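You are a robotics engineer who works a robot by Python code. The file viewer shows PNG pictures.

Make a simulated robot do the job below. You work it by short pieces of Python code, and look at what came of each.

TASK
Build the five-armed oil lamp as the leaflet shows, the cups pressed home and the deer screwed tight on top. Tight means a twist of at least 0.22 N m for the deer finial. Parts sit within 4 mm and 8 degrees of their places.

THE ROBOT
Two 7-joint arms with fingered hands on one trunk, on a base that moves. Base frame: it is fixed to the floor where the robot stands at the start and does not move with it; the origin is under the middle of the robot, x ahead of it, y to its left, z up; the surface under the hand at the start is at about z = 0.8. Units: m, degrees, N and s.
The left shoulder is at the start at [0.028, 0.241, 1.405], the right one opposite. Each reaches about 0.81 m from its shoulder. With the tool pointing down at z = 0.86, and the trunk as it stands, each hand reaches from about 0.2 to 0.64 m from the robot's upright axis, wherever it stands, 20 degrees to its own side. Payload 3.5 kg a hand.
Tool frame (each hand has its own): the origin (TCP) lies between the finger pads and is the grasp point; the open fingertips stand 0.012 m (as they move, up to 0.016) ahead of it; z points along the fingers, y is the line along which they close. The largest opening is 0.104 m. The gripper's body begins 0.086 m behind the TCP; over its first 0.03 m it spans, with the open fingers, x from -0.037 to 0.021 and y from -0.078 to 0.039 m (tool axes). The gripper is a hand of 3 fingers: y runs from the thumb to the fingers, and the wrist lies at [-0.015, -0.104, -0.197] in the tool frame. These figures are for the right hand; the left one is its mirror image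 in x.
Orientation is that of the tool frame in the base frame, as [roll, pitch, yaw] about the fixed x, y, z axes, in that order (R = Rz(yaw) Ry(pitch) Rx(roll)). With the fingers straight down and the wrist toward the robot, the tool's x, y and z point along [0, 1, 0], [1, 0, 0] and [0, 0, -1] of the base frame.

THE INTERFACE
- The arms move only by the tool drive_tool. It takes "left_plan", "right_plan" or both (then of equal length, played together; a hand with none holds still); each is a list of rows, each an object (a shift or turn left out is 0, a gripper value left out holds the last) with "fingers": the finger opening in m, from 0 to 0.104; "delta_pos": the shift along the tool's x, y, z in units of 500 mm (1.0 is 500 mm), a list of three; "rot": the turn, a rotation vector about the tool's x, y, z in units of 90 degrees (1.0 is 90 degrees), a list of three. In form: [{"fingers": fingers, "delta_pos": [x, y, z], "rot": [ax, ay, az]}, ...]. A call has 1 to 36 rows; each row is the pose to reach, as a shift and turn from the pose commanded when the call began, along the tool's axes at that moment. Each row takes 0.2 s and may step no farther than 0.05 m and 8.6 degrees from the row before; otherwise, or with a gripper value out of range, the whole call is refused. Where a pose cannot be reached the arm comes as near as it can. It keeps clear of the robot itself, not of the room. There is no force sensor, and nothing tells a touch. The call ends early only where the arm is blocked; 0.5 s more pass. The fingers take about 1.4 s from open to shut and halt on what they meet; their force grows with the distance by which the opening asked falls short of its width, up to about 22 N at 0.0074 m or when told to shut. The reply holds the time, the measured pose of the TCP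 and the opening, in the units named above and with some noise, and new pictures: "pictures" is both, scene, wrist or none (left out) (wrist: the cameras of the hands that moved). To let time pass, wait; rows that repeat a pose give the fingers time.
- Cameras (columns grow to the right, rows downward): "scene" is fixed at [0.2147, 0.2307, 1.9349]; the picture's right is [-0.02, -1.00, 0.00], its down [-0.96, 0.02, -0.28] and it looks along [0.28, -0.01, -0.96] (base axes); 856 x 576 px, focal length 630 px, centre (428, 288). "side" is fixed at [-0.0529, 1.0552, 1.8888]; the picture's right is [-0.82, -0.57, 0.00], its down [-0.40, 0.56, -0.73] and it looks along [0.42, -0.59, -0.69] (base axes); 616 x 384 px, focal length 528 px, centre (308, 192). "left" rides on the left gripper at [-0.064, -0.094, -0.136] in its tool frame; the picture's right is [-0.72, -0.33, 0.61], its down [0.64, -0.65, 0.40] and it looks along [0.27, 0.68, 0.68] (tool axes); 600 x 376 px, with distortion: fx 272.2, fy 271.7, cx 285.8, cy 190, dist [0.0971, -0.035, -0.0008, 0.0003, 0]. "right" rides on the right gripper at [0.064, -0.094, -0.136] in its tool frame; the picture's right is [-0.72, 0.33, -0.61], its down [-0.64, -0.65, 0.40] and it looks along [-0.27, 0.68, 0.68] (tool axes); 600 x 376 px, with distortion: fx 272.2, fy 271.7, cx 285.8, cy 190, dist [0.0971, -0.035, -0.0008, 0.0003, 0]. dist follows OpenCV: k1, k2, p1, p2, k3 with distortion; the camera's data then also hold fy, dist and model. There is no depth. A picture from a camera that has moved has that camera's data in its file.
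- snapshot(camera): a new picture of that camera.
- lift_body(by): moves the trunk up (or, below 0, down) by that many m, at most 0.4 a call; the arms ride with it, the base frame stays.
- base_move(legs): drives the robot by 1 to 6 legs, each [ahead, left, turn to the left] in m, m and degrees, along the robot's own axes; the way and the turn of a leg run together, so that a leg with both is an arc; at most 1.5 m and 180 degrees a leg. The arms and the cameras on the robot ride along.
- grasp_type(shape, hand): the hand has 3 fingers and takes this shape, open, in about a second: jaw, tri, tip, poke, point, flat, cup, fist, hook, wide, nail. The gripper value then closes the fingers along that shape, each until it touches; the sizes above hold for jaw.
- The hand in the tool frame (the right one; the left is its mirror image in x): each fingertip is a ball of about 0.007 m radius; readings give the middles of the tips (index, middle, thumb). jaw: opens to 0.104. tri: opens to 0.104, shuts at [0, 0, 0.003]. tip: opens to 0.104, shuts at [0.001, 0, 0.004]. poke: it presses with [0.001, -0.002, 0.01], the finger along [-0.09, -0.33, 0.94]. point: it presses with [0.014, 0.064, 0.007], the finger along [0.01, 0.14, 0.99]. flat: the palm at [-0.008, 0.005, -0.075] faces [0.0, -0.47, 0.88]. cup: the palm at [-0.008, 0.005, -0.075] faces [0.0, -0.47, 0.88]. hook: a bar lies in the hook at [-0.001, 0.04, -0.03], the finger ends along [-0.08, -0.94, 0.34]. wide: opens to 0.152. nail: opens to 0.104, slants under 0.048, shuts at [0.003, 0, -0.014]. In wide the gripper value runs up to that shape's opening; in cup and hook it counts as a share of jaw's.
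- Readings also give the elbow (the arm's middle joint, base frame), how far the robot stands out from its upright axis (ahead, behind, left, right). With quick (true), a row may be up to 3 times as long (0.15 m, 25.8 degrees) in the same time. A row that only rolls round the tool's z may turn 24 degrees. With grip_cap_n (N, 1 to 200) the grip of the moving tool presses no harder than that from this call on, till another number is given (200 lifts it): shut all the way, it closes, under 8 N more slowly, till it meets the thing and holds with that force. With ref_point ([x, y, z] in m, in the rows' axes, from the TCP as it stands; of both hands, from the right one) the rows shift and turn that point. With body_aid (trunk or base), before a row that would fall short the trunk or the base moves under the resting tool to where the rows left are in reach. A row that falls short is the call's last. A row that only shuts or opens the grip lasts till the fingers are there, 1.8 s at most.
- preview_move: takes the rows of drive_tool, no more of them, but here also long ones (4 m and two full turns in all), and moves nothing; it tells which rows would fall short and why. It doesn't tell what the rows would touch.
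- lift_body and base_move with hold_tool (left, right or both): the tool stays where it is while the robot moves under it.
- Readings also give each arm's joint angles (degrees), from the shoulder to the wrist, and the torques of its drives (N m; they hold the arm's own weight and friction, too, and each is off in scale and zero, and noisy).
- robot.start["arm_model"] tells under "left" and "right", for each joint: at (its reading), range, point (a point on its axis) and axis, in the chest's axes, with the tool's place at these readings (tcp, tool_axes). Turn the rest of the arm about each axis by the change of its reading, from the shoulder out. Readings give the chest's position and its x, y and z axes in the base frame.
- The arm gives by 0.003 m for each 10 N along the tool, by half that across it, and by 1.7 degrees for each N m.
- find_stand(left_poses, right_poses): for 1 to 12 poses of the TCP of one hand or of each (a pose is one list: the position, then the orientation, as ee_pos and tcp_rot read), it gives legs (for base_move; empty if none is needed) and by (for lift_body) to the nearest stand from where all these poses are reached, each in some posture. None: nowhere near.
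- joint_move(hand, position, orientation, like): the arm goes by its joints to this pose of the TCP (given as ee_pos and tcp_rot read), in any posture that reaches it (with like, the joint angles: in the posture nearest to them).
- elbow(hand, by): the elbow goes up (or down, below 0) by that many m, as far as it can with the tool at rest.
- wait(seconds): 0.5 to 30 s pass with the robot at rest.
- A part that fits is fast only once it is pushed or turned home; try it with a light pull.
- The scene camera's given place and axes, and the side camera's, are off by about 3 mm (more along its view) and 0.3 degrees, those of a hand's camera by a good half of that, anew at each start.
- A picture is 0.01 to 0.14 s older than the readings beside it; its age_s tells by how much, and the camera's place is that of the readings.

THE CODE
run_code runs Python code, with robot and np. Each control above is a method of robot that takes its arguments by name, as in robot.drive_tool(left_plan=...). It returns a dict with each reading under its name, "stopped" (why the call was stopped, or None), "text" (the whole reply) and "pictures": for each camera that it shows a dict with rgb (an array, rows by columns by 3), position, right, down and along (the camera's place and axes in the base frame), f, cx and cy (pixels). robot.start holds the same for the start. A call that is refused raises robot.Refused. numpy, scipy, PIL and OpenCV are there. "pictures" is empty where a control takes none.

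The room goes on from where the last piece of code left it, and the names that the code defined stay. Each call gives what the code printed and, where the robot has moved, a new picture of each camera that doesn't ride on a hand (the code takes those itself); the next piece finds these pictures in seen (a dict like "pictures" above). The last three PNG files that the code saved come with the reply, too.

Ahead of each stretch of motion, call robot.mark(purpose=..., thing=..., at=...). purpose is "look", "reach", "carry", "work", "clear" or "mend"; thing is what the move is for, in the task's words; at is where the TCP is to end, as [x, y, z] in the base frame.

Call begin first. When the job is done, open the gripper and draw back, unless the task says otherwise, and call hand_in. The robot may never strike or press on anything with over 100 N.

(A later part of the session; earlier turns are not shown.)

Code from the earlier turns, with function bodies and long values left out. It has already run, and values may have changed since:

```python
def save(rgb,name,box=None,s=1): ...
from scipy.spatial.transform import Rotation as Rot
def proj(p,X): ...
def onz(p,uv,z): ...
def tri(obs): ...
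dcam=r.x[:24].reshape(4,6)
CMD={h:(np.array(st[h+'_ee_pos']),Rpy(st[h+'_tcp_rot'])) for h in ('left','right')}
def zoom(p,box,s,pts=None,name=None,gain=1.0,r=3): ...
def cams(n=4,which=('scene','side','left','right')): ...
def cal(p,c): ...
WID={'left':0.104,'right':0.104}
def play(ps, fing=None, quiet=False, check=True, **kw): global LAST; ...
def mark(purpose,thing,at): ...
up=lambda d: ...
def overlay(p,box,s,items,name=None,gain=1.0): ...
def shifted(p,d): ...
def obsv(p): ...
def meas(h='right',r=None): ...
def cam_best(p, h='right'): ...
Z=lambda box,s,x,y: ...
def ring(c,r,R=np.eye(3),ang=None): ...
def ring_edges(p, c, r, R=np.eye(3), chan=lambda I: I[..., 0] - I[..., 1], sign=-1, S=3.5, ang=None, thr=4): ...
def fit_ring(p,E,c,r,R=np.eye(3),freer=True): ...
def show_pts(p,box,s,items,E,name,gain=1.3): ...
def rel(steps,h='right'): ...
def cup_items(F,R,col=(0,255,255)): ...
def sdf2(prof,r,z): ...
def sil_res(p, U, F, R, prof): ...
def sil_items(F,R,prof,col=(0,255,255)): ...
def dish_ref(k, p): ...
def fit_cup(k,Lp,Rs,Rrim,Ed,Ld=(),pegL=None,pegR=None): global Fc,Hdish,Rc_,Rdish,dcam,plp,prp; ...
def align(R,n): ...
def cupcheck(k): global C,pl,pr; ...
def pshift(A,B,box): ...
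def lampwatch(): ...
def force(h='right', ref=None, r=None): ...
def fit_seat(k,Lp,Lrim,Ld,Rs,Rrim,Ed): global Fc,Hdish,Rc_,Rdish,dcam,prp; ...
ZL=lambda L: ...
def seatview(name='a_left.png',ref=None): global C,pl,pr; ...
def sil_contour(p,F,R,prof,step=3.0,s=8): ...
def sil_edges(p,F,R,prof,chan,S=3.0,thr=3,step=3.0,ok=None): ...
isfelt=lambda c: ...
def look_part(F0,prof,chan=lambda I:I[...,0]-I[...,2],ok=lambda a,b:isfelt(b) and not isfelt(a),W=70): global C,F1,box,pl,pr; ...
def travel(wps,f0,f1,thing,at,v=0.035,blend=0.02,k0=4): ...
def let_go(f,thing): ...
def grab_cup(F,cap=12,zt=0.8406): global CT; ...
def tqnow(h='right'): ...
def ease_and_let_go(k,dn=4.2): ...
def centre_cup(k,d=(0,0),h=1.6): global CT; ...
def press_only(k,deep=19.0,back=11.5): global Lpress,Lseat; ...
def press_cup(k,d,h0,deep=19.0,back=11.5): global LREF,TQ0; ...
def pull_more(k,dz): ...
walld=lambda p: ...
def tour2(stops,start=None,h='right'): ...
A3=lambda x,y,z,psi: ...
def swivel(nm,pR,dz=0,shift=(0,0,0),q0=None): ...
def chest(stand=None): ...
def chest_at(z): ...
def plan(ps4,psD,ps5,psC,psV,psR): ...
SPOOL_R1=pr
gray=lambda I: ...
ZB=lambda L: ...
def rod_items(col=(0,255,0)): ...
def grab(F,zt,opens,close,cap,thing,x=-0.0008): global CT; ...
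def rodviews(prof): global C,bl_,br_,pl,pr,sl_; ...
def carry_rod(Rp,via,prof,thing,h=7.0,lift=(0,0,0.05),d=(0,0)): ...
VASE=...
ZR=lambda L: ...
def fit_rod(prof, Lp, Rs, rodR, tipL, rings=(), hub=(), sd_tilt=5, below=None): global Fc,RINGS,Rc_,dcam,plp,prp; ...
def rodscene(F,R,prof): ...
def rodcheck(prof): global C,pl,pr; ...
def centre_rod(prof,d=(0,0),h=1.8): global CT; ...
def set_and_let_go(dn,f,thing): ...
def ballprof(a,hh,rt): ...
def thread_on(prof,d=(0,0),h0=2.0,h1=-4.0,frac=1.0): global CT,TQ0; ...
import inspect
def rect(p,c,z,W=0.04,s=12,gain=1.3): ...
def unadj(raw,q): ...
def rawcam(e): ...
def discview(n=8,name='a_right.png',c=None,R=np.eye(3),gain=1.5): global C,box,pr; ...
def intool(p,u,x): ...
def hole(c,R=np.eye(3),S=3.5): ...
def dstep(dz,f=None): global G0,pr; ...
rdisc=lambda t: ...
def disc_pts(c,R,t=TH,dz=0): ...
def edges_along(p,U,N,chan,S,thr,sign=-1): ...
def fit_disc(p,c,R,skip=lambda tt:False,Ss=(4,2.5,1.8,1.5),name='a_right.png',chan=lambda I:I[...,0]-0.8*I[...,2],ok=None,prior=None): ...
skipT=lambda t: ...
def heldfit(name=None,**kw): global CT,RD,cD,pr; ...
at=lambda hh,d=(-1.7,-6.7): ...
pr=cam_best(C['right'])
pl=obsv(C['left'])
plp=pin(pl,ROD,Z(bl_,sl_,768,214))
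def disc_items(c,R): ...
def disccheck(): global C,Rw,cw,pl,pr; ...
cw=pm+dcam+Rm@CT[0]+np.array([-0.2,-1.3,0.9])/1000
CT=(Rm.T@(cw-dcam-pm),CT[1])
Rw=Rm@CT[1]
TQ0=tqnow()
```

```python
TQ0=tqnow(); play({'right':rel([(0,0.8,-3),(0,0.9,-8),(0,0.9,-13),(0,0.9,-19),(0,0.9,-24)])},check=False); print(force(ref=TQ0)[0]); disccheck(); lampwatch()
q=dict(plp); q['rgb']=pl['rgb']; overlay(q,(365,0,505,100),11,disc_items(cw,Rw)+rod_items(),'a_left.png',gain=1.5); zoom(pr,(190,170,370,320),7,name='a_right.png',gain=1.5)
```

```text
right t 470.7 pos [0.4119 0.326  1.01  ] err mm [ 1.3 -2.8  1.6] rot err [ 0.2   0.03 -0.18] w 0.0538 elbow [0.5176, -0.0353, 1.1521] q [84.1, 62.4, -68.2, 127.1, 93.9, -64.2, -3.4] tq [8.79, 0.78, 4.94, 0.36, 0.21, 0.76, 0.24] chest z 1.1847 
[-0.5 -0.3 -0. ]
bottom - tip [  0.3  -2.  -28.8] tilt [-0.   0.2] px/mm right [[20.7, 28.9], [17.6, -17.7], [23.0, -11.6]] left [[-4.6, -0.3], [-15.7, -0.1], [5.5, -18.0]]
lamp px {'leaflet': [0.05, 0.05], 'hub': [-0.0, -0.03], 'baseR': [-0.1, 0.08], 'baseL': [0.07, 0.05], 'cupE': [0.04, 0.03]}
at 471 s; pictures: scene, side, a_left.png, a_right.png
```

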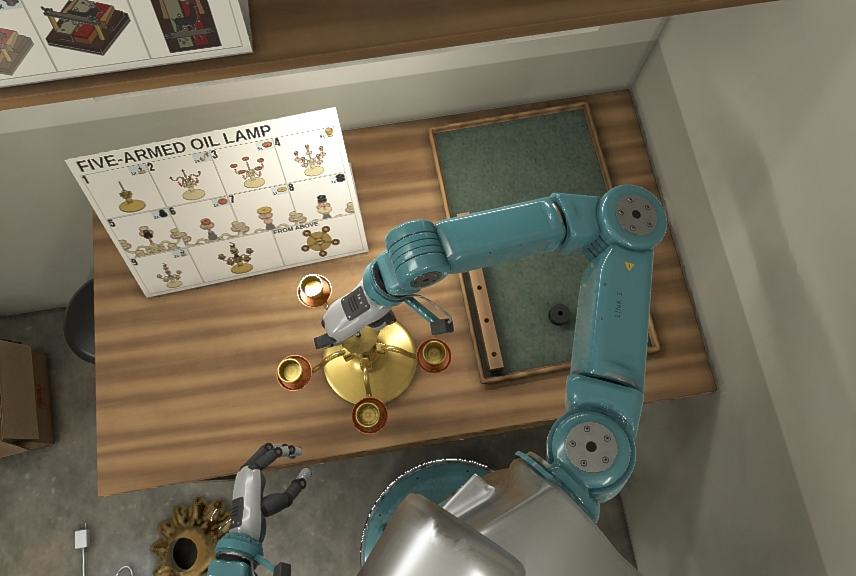

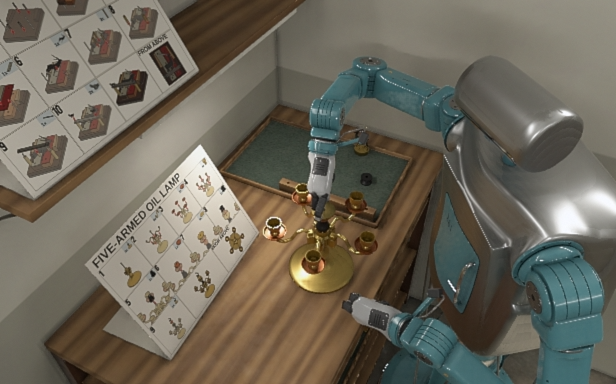

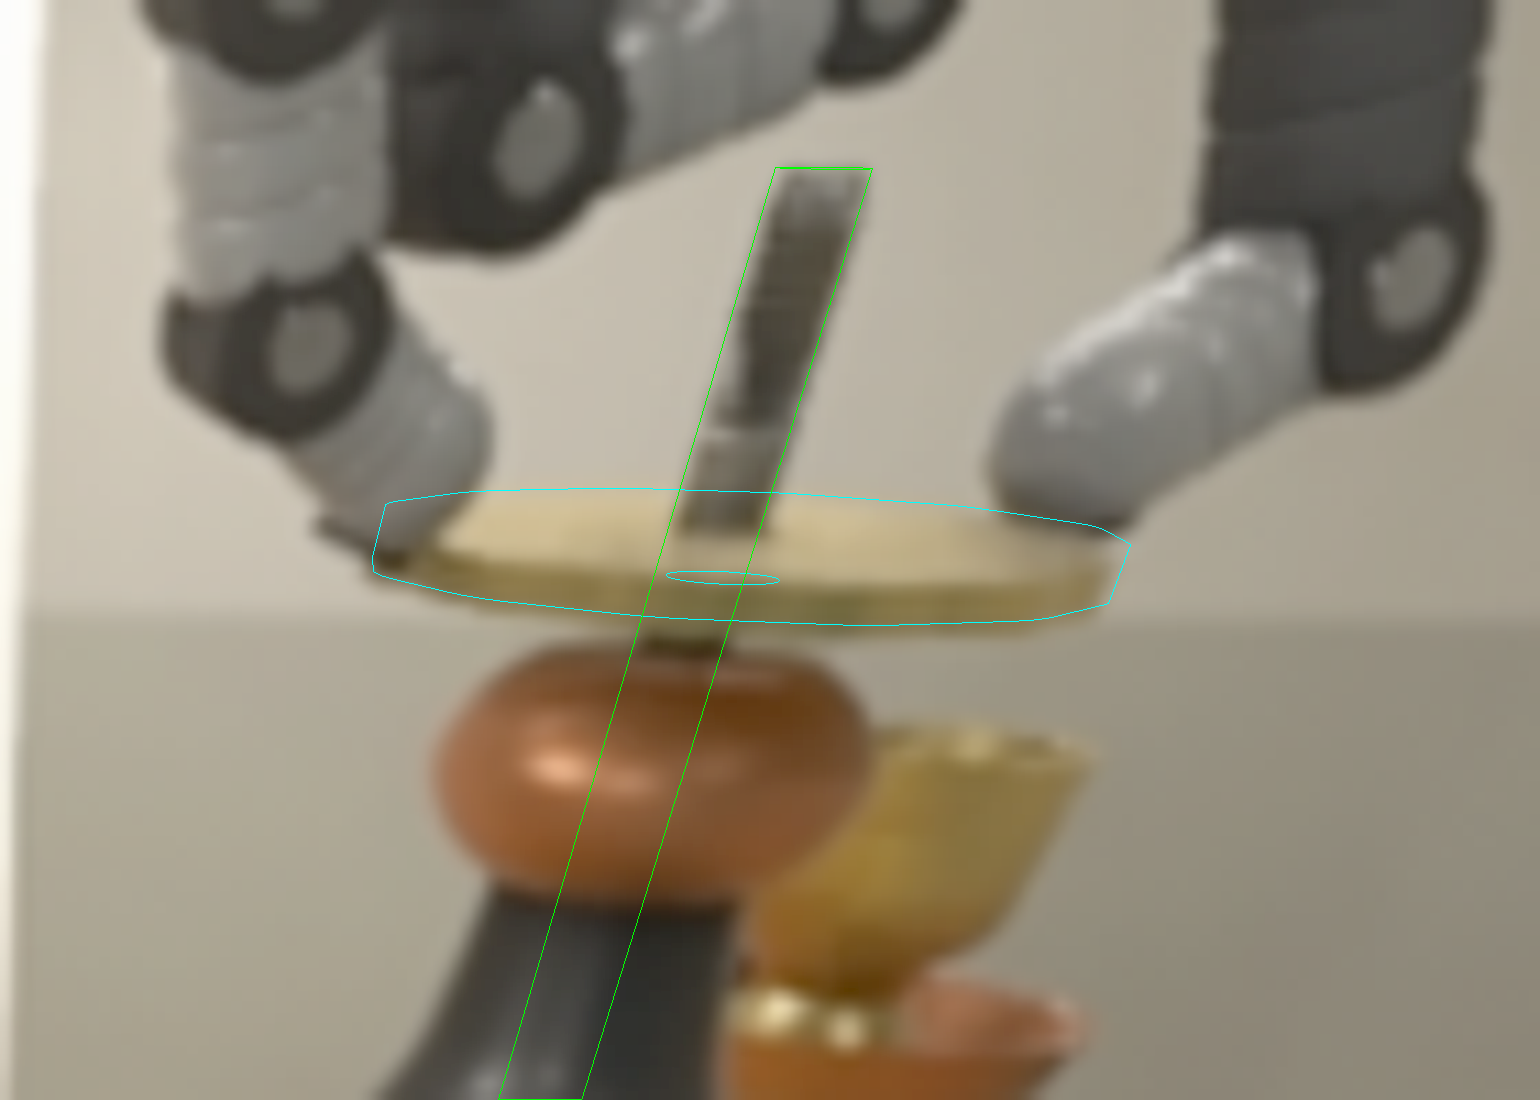

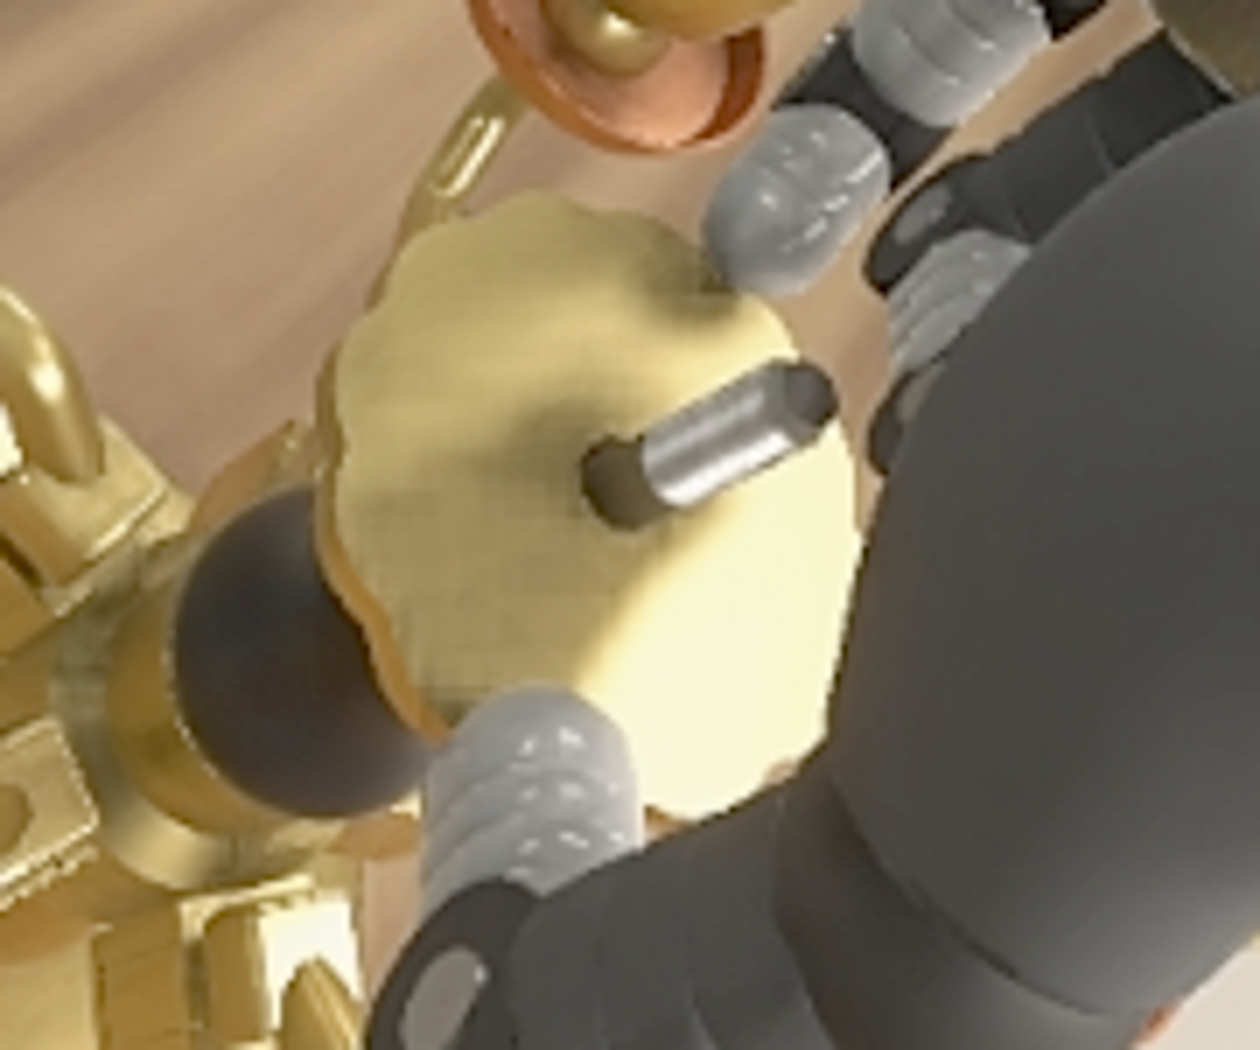

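```python
pm,Rm=meas('right'); qr=shifted(pr,dcam); ql=dict(plp); bL=(365,0); bR=(190,170)
for nm,ul,ur in [('PIP cap',(540,140),(925,215)),('DIP cap',(890,5),(905,400)),('rod tip',(823,168),(806,398)),('index DIP',(310,345),(835,45))]:
    X,e=tri([(ql,Z(bL,11,*ul)),(qr,Z(bR,7,*ur))]); print(nm,(Rm.T@(X-dcam-pm)*1000).round(1),e.round(1))
```

```text
PIP cap [ -3.3  24.7 -30.4] [ 0.4  0.5  0.4 -0.2]
DIP cap [ -1.7  -2.1 -39. ] [ 0.7  0.9  0.7 -0.3]
rod tip [  0.2   1.  -28.4] [ 0.7  0.9  0.7 -0.3]
index DIP [  6.1  47.4 -17.9] [-0.6 -0.9 -0.8  0.4]
at 471 s; pictures: none, as the robot has not moved
```

```python
p0,R0=CMD['right']; c0=p0+R0@CT[0]
def leanpose(dz,al,dx=0,dy=0):
    R1=R0@Rot.from_euler('y',al,degrees=True).as_matrix(); return (c0+up(dz/1000)+R0@np.array([dx,dy,0])/1000-R1@CT[0],R1)
play({'right':[leanpose(-2,1.8,-0.3,0.4),leanpose(-3.8,3.2,-0.5,0.7),leanpose(-4.8,3.2,-0.5,0.7)]},check=False); print(force(ref=TQ0)[0]); disccheck(); lampwatch()
q=dict(plp); q['rgb']=pl['rgb']; overlay(q,(365,0,505,100),11,rod_items(),'a_left.png',gain=1.5); zoom(pr,(190,170,370,320),7,name='a_right.png',gain=1.5)
```

```text
right t 471.6 pos [0.4127 0.3285 1.0052] err mm [ 2.  -1.   1.6] rot err [ 0.07  0.25 -0.15] w 0.0538 elbow [0.5179, -0.0294, 1.1505] q [83.1, 61.6, -68.2, 124.2, 97.0, -64.3, -5.3] tq [9.26, 0.69, 5.16, 0.54, 0.12, 1.23, 0.18] chest z 1.1847 
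[-0.7  2.  -0.2]
bottom - tip [  1.    0.5 -33.6] tilt [3.2 1.4] px/mm right [[22.8, 29.3], [18.8, -18.2], [22.2, -13.7]] left [[-4.6, -0.3], [-15.7, -0.1], [5.5, -18.0]]
lamp px {'leaflet': [-0.13, 0.12], 'hub': [-0.18, -0.15], 'baseR': [-0.28, 0.01], 'baseL': [-0.01, -0.09], 'cupE': [-0.14, 0.0]}
at 472 s; pictures: scene, side, a_left.png, a_right.png
```

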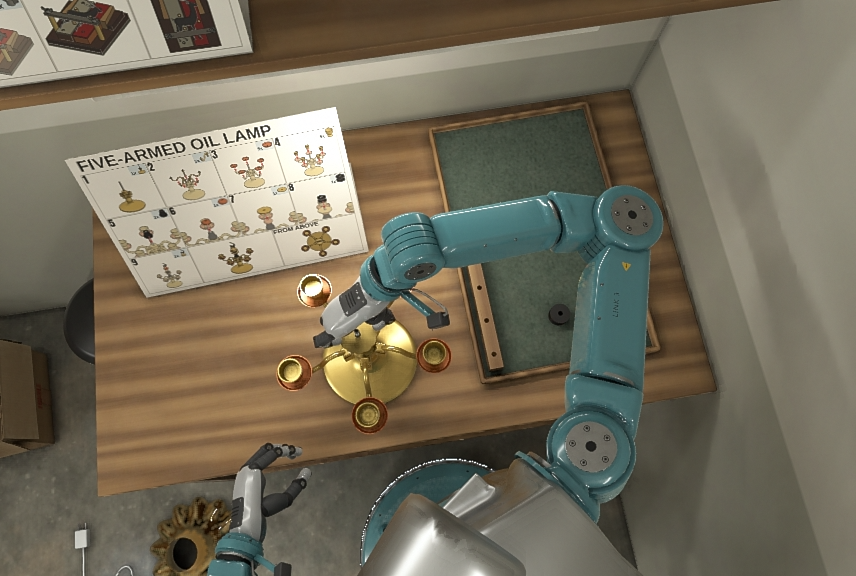

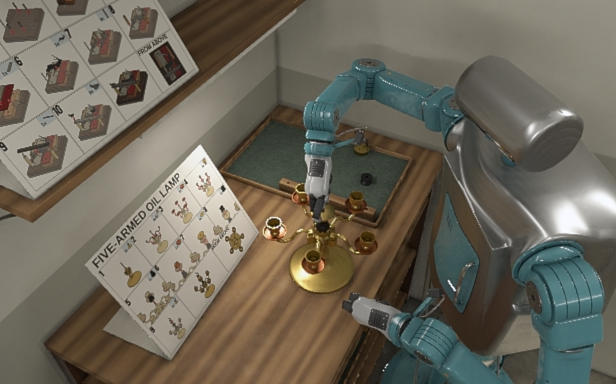

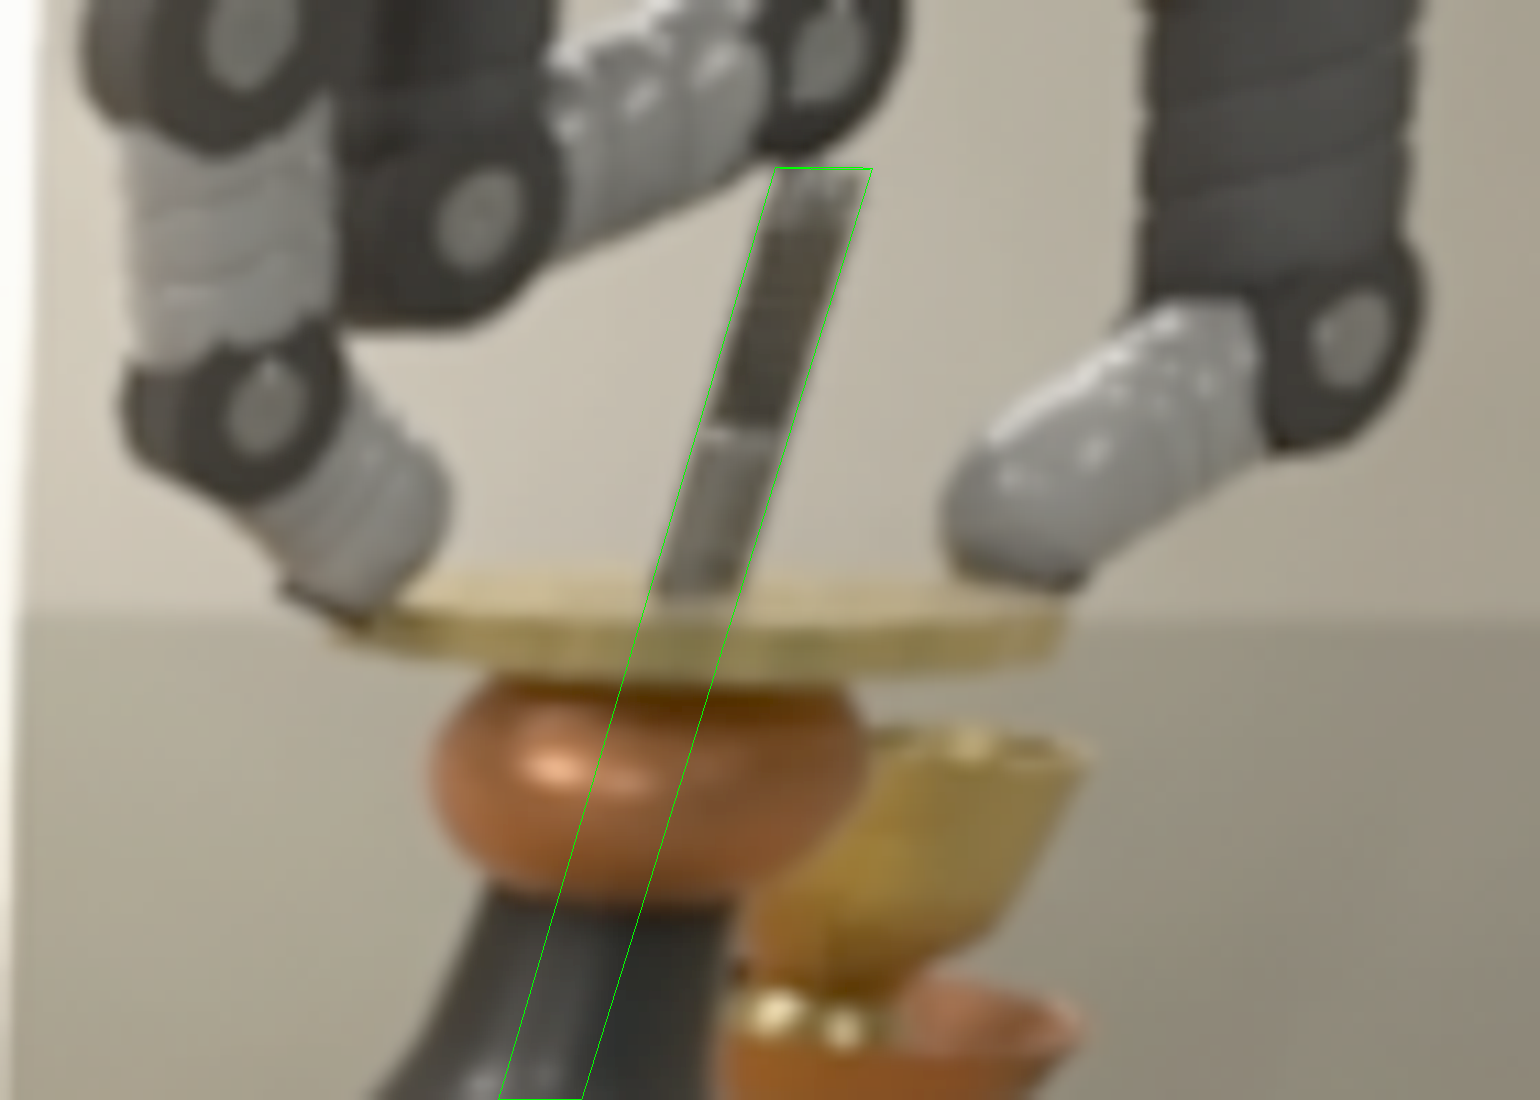

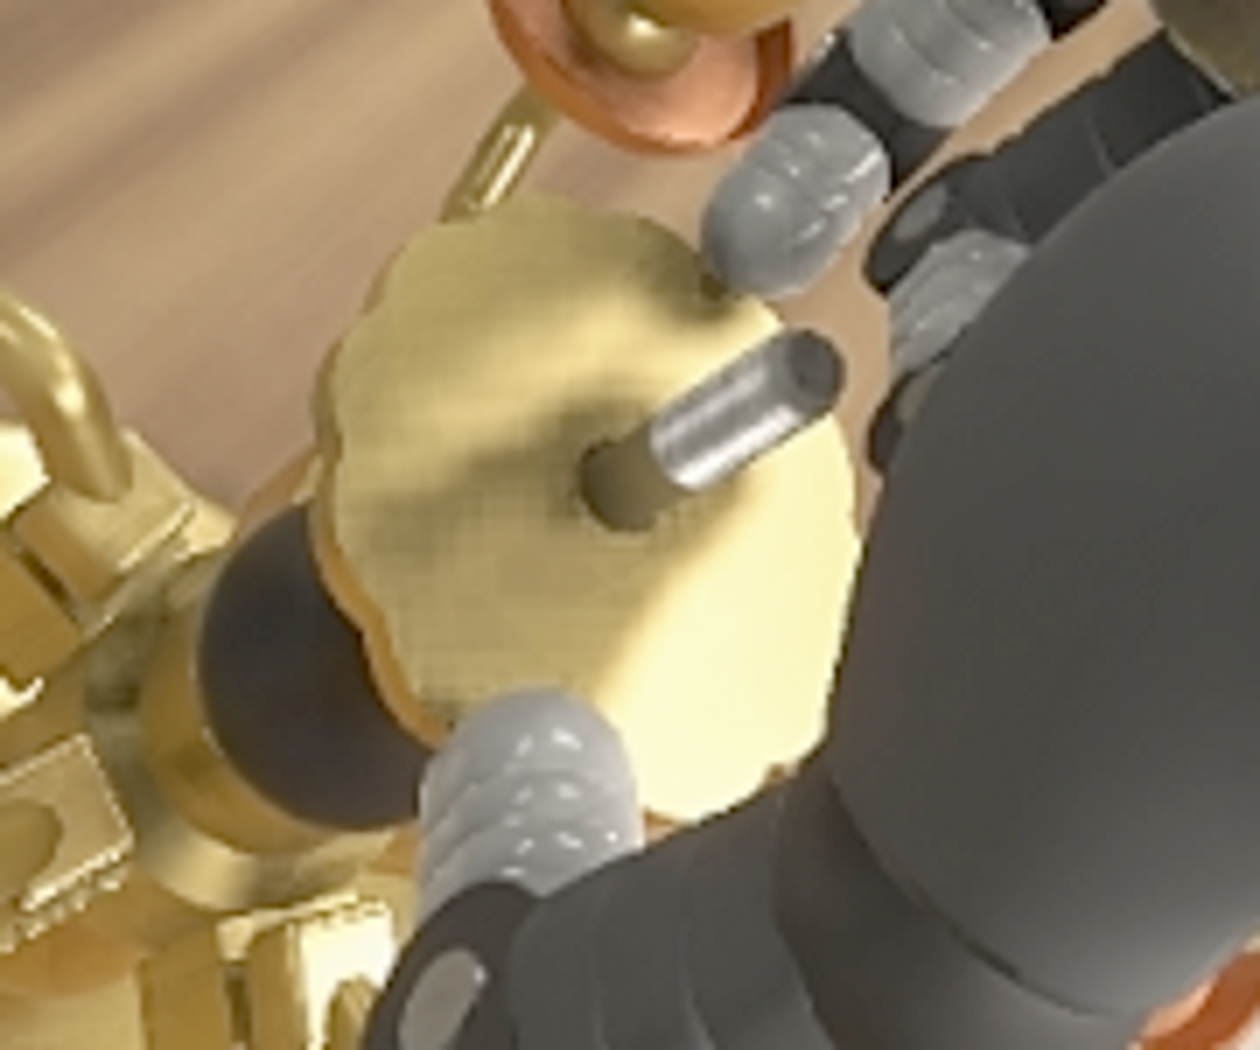

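```python
p0,R0=CMD['right']; mark('clear','brass scalloped disc',p0+up(0.07))
r=play({'right':rel([(0,0,0),(0,0,2),(0,0,7),(0,0,15)])},{'right':[0.058,0.060,0.062,0.062]},check=False); print(r['right_fingertips'])
C=cams(8); pr=cam_best(C['right']); pl=obsv(C['left']); lampwatch()
q=dict(plp); q['rgb']=pl['rgb']; overlay(q,(365,0,505,100),11,rod_items(),'a_left.png',gain=1.5); zoom(pr,(170,170,350,320),7,name='a_right.png',gain=1.5)
SP0=np.array([0.483,-0.018,0.829])
for psi in (30,50,70,110,140,165,180,195):
    print(psi)
    tour2([('hover',[A3(0.411,0.329,1.07,110),A3(0.52,0.16,1.03,(110+psi)/2),A3(0.50,0.02,0.91,psi),A3(0.483,-0.018,0.86,psi),A3(0.483,-0.018,0.823,psi)]),
       ('rod',[A3(0.483,-0.018,0.87,psi),A3(0.52,0.05,0.93,psi),A3(0.52,0.18,1.06,(110+psi)/2),A3(0.414,0.3275,1.08,110),A3(0.414,0.3275,1.02,110)])])
```

```text
right t 473.4 pos [0.4114 0.3293 1.0198] err mm [ 0.8 -0.2  1.3] rot err [ 0.1   0.14 -0.11] w 0.0617 elbow [0.517, -0.0265, 1.1521] q [84.7, 61.2, -67.0, 124.1, 98.6, -66.0, -4.5] tq [9.05, 0.93, 4.89, 0.38, 0.26, 0.62, 0.18] chest z 1.1847 
[[0.0006, 0.0366, -0.003], [-0.0083, -0.0042, -0.0499], [-0.0005, -0.0378, -0.0038]]
lamp px {'leaflet': [0.03, 0.08], 'hub': [-0.07, -0.06], 'baseR': [-0.15, 0.08], 'baseL': [0.09, 0.07], 'cupE': [0.01, -0.06]}
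30
  hover  maxerr 14.7 marg 2 wall: elbow 0.049 wrist 0.202 [ 102.  138. -133.  137.   34.  -33.   35.] elbow [ 0.22 -0.26  1.15] 18
  rod    maxerr 13.1 marg 2 wall: elbow 0.049 wrist 0.202 [105.  64. -90. 128.  98. -56.  -4.] elbow [ 0.52 -0.04  1.2 ] 19
50
  hover  maxerr 0.2 marg 4 wall: elbow 0.049 wrist 0.173 [  85.  128. -124.  130.   61.  -14.    5.] elbow [ 0.28 -0.25  1.21] 18
  rod    maxerr 0.2 marg 5 wall: elbow 0.050 wrist 0.174 [ 81.  61. -62. 128.  93. -68.  -3.] elbow [ 0.52 -0.03  1.15] 19
70
  hover  maxerr 0.2 marg 11 wall: elbow 0.050 wrist 0.155 [  86.  125. -121.  123.  113.  -23.  -60.] elbow [ 0.29 -0.25  1.2 ] 18
  rod    maxerr 0.2 marg 12 wall: elbow 0.050 wrist 0.155 [ 79.  61. -60. 128.  92. -69.  -3.] elbow [ 0.52 -0.03  1.14] 19
110
  hover  maxerr 0.2 marg 17 wall: elbow 0.061 wrist 0.155 [  76.  112. -110.  110.  134.  -46. -104.] elbow [ 0.36 -0.23  1.21] 18
  rod    maxerr 0.2 marg 16 wall: elbow 0.061 wrist 0.155 [ 82.  62. -63. 128.  93. -67.  -3.] elbow [ 0.52 -0.03  1.15] 19
140
  hover  maxerr 0.2 marg 18 wall: elbow 0.078 wrist 0.187 [  64.  103.  -97.  105.  130.  -61. -121.] elbow [ 0.4 -0.2  1.2] 18
  rod    maxerr 0.2 marg 16 wall: elbow 0.078 wrist 0.187 [ 84.  62. -66. 128.  94. -66.  -3.] elbow [ 0.52 -0.03  1.15] 19
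165
  hover  maxerr 0.2 marg 18 wall: elbow 0.092 wrist 0.227 [  59.   97.  -88.  104.  120.  -73. -130.] elbow [ 0.43 -0.18  1.19] 18
  rod    maxerr 0.2 marg 16 wall: elbow 0.091 wrist 0.227 [ 85.  62. -67. 128.  94. -66.  -3.] elbow [ 0.52 -0.03  1.16] 19
180
  hover  maxerr 0.2 marg 18 wall: elbow 0.100 wrist 0.255 [  57.   94.  -84.  105.  113.  -80. -136.] elbow [ 0.44 -0.18  1.18] 18
  rod    maxerr 0.2 marg 14 wall: elbow 0.099 wrist 0.254 [ 86.  62. -67. 128.  94. -66.  -3.] elbow [ 0.52 -0.03  1.16] 19
195
  hover  maxerr 0.2 marg 13 wall: elbow 0.106 wrist 0.282 [  57.   92.  -82.  107.  106.  -86. -142.] elbow [ 0.44 -0.17  1.17] 18
  rod    maxerr 0.2 marg 7 wall: elbow 0.105 wrist 0.282 [ 86.  62. -68. 128.  94. -65.  -3.] elbow [ 0.52 -0.03  1.16] 19
at 473 s; pictures: scene, side, a_left.png, a_right.png
```

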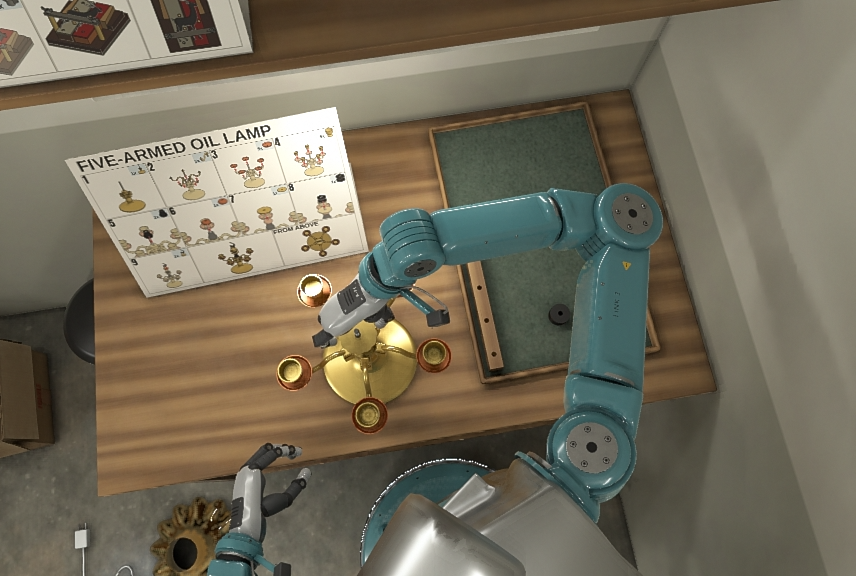

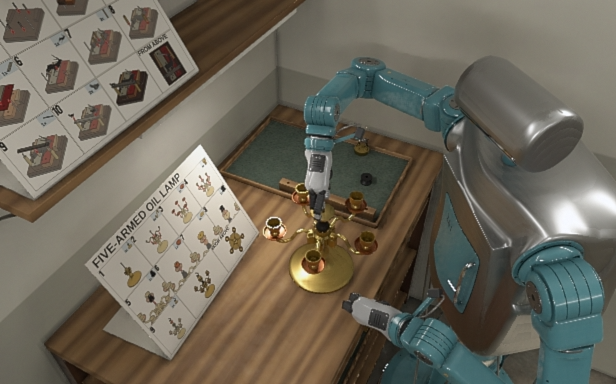

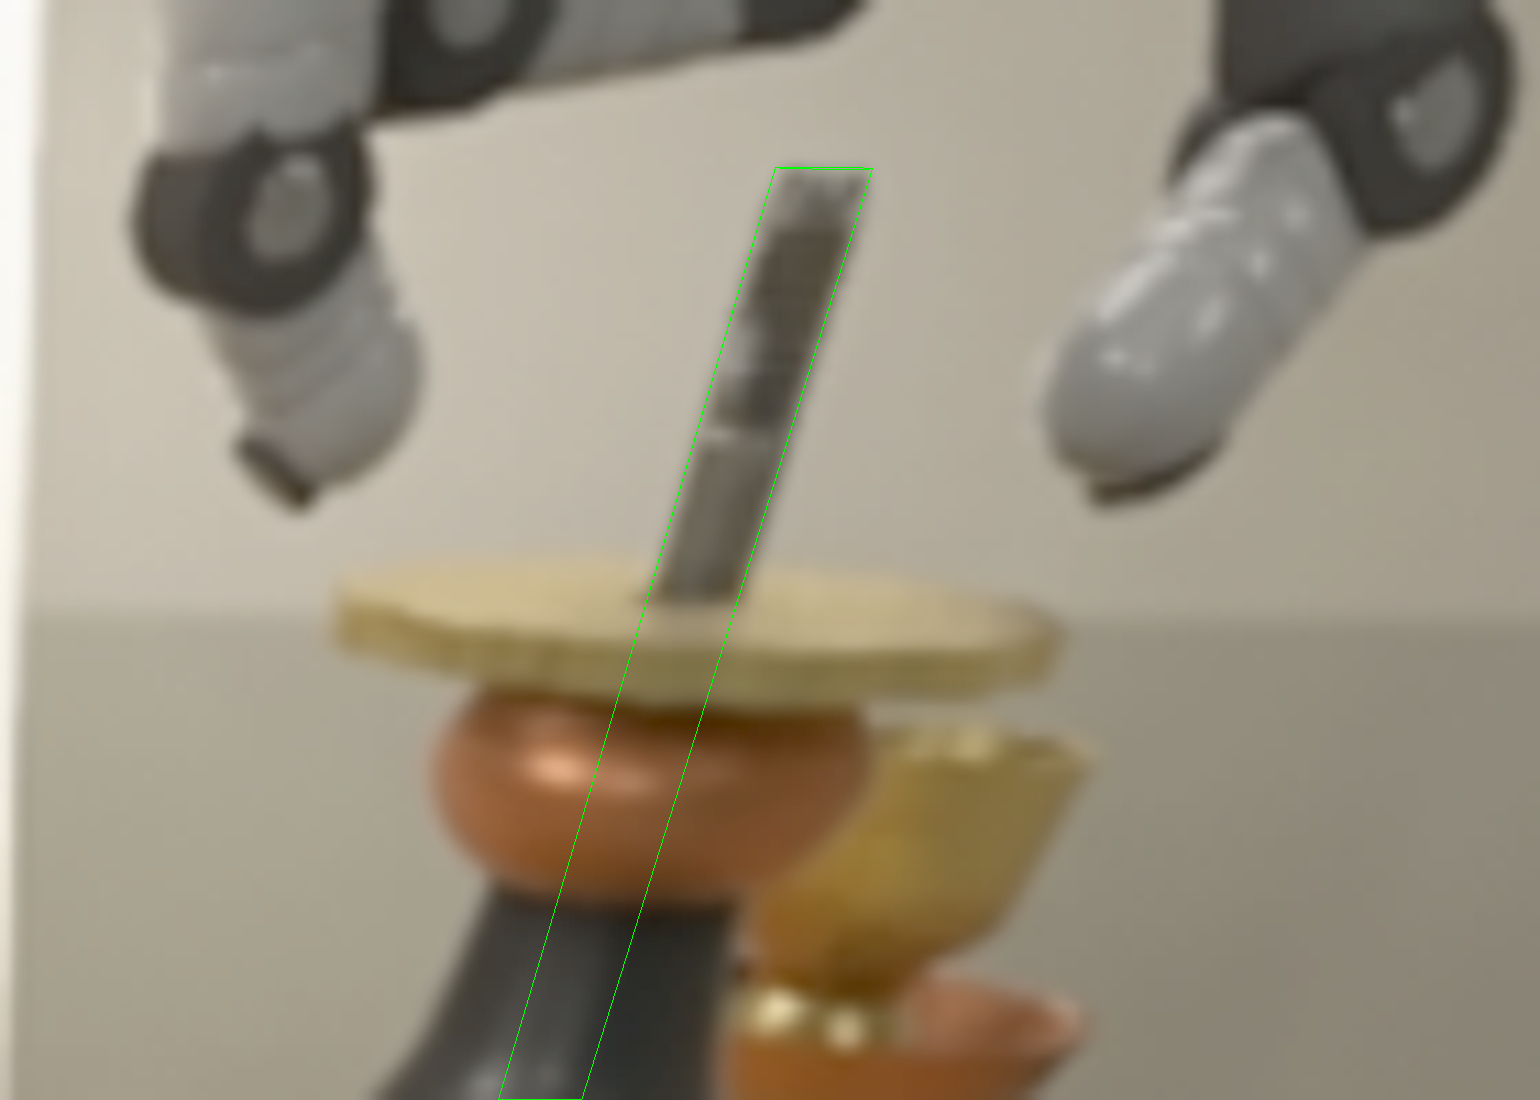

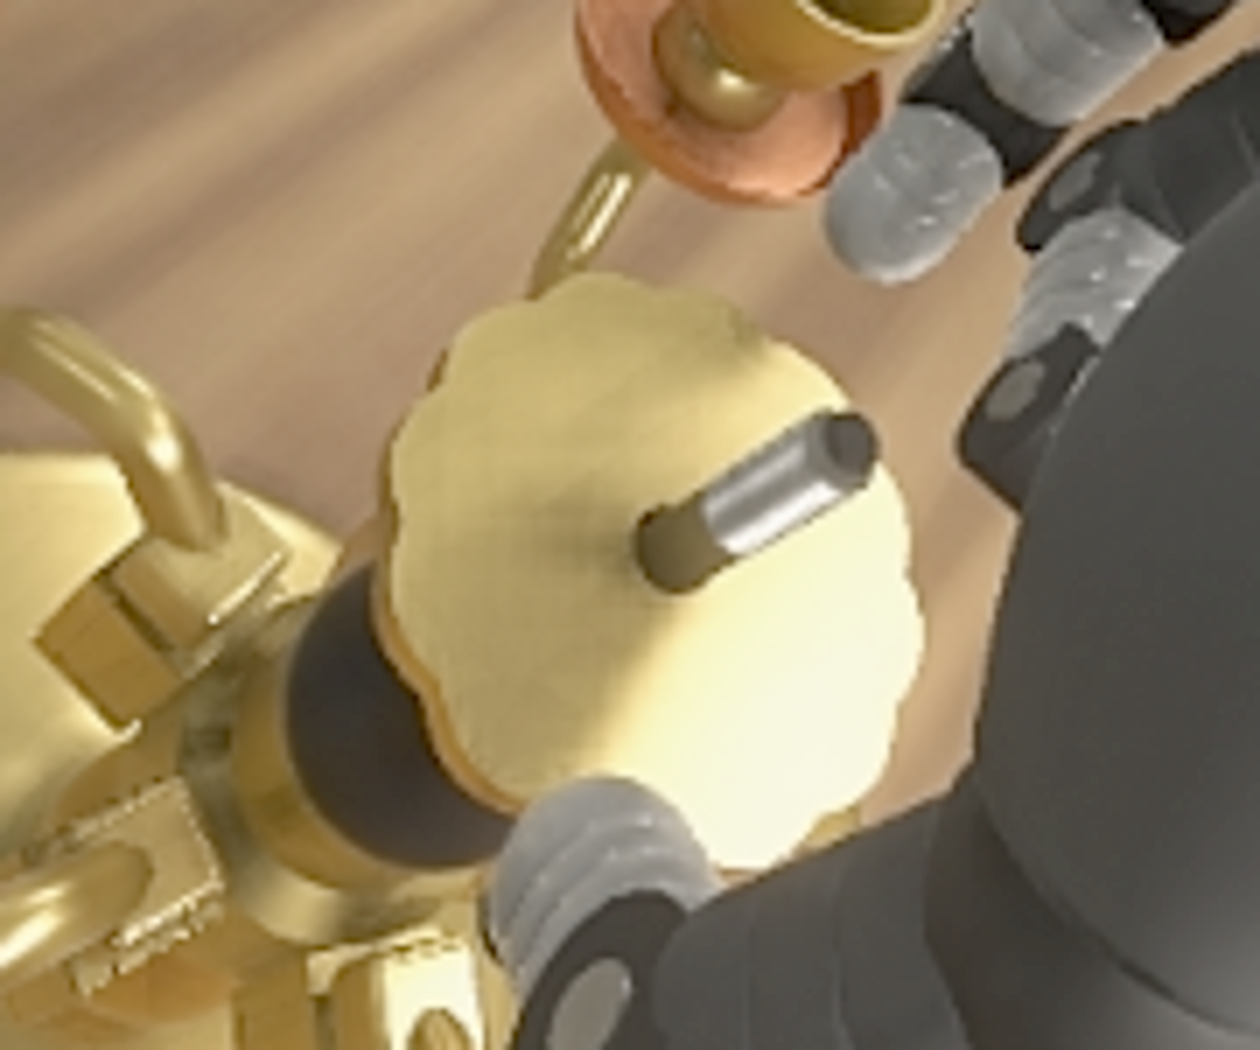

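```python
p0,R0=CMD['right']
wps=[(p0+up(0.055),R0),A3(0.52,0.16,1.035,137),A3(0.495,0.01,0.91,165),A3(0.483,-0.018,0.853,165)]
tour2([('hover',wps)])
r=travel(wps,0.062,0.075,'black spool',(0.483,-0.018,0.823),blend=0.02)
r=robot.grasp_type(shape='jaw',hand='right'); LAST=r; WID['right']=0.104
C=cams(10); pr=cam_best(C['right']); pl=obsv(C['left']); lampwatch()
u=proj(pr,SP0-up(0.01))[0].astype(int); box=(u[0]-50,u[1]-45,u[0]+50,u[1]+45); print(box)
overlay(pr,box,11,[((0,255,255),[ring(SP0,0.0175),ring(SP0,0.00435),ring(SP0-up(0.02),0.0175)],3)],'a_right.png',gain=2.0); save(pr['rgb'],'a_big.png')
```

```text
hover  maxerr 0.2 marg 20 wall: elbow 0.091 wrist 0.227 [  61.  101.  -85.  107.  121.  -77. -128.] elbow [ 0.42 -0.19  1.2 ] 17
right t 477.2 pos [ 0.4823 -0.021   0.8554] err mm [-0.7 -3.   2.4] rot err [-0.05  0.28 -0.26] w 0.0754 elbow [0.4186, -0.1895, 1.2062] q [57.3, 101.0, -81.9, 106.7, 121.9, -77.2, -128.7] tq [2.77, 8.63, 4.13, 0.89, 0.37, -0.45, 0.22] chest z 1.1857 
17 rows
lamp px {'leaflet': [0.05, 0.08], 'hub': [-0.07, -0.06], 'baseR': [-0.48, 0.3], 'baseL': [0.07, 0.02], 'cupE': [0.01, -0.07]}
(np.int64(198), np.int64(212), np.int64(298), np.int64(302))
at 478 s; pictures: scene, side, a_right.png, a_big.png
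```

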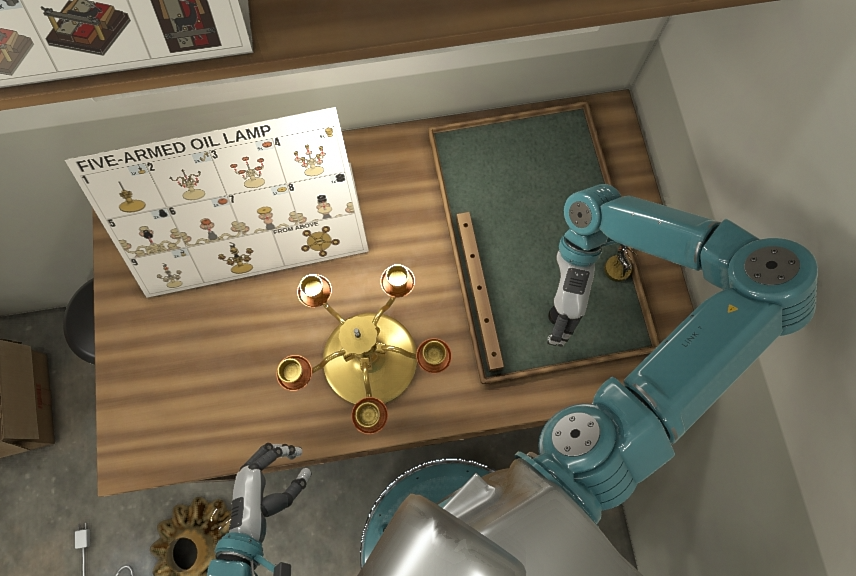

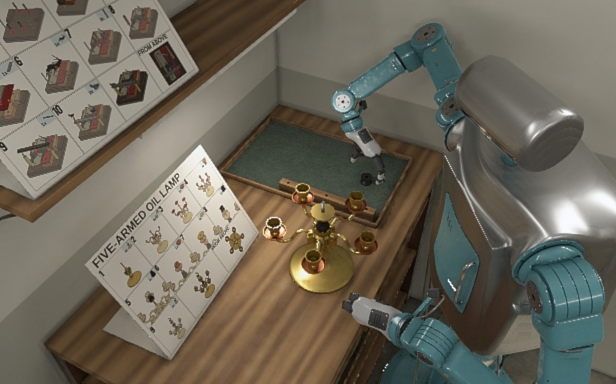

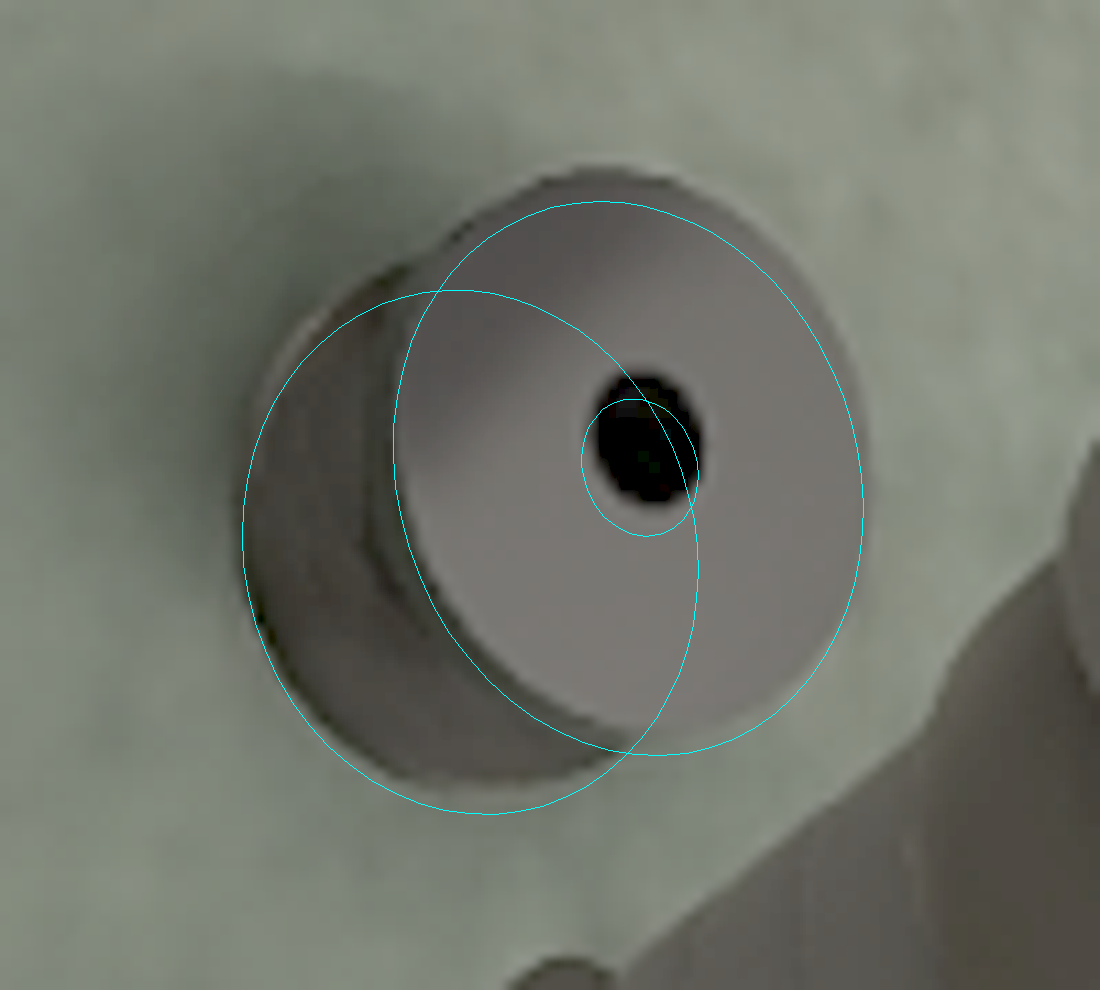

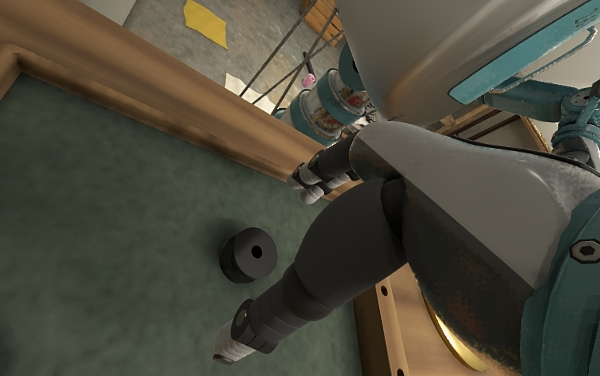

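```python
SPOOL_R2=pr
gm=lambda I:I[...,1]-0.5*(I[...,0]+I[...,2])
Eh=ring_edges(pr,onz(pr,Z(box,11,649,438),0.829),0.00435,chan=lambda I:I[...,0],sign=1,S=2.5,ang=np.arange(0,360,12.))
ch,rh,e=fit_ring(pr,Eh,SP0,0.00435); print(ch,rh,e)
Et=ring_edges(pr,ch,0.0177,chan=lambda I:I[...,1],sign=1,S=2.5,thr=3); Et=np.array([u for u in Et if (u-Z(box,11,649,438))@np.array([0.85,-0.52])>2])
ct,rt,e=fit_ring(pr,Et,ch,0.0177); print(ct,rt,e,len(Et))
Eb=ring_edges(pr,ch-up(0.020),0.0177,chan=lambda I:I[...,1],sign=1,S=3,thr=3); Eb=np.array([u for u in Eb if (u-Z(box,11,475,525))@np.array([0.85,-0.52])<-6])
for zb in (0.808,0.809,0.810): print(zb,fit_ring(pr,Eb,np.r_[ch[:2],zb],0.0177),len(Eb))
SPOOL=np.array([[17.7,0],[17.7,3.5],[11.5,10],[17.7,16.5],[17.7,20]])/1000
print(VASE[:3]); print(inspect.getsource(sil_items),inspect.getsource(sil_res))
SF=np.r_[ct[:2],0.809]
show_pts(pr,box,11,sil_items(SF,np.eye(3),SPOOL),np.vstack([Eh,Et,Eb]),'a_right.png',gain=2.3)
u=proj(SPOOL_R1,SP0-up(0.01))[0].astype(int); b2=(u[0]-35,u[1]-35,u[0]+35,u[1]+35); 
u=proj(obsv(C['left']),SP0-up(0.01))[0].astype(int); print(u)
u=proj(cal(C['side'],'side'),SP0-up(0.01))[0].astype(int)
save(np.hstack([zoom(SPOOL_R1,b2,12,gain=2.3),zoom(C['side'],(u[0]-14,u[1]-14,u[0]+14,u[1]+14),30,gain=2.3)]),'a_big.png')
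```

```text
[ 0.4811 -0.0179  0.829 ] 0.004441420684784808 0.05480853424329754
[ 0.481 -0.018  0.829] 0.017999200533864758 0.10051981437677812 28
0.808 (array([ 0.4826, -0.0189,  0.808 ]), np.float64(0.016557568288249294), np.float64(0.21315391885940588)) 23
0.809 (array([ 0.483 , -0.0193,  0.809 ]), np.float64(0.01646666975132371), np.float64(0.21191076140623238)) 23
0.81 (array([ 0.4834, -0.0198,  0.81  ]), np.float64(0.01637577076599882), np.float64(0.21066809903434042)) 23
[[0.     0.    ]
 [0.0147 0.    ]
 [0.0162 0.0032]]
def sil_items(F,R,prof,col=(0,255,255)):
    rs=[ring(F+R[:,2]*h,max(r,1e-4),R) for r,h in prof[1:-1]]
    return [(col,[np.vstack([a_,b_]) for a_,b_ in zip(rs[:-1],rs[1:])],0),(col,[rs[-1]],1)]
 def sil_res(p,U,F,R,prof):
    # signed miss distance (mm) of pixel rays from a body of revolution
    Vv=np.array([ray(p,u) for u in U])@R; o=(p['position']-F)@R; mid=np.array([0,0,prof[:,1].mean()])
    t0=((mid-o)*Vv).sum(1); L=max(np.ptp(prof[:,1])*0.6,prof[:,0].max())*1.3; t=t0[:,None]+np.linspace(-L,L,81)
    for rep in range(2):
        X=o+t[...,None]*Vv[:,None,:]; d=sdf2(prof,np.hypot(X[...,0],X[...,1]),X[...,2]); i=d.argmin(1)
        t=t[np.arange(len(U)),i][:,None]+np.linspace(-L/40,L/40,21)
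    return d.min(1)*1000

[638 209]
at 478 s; pictures: a_right.png, a_big.png
```

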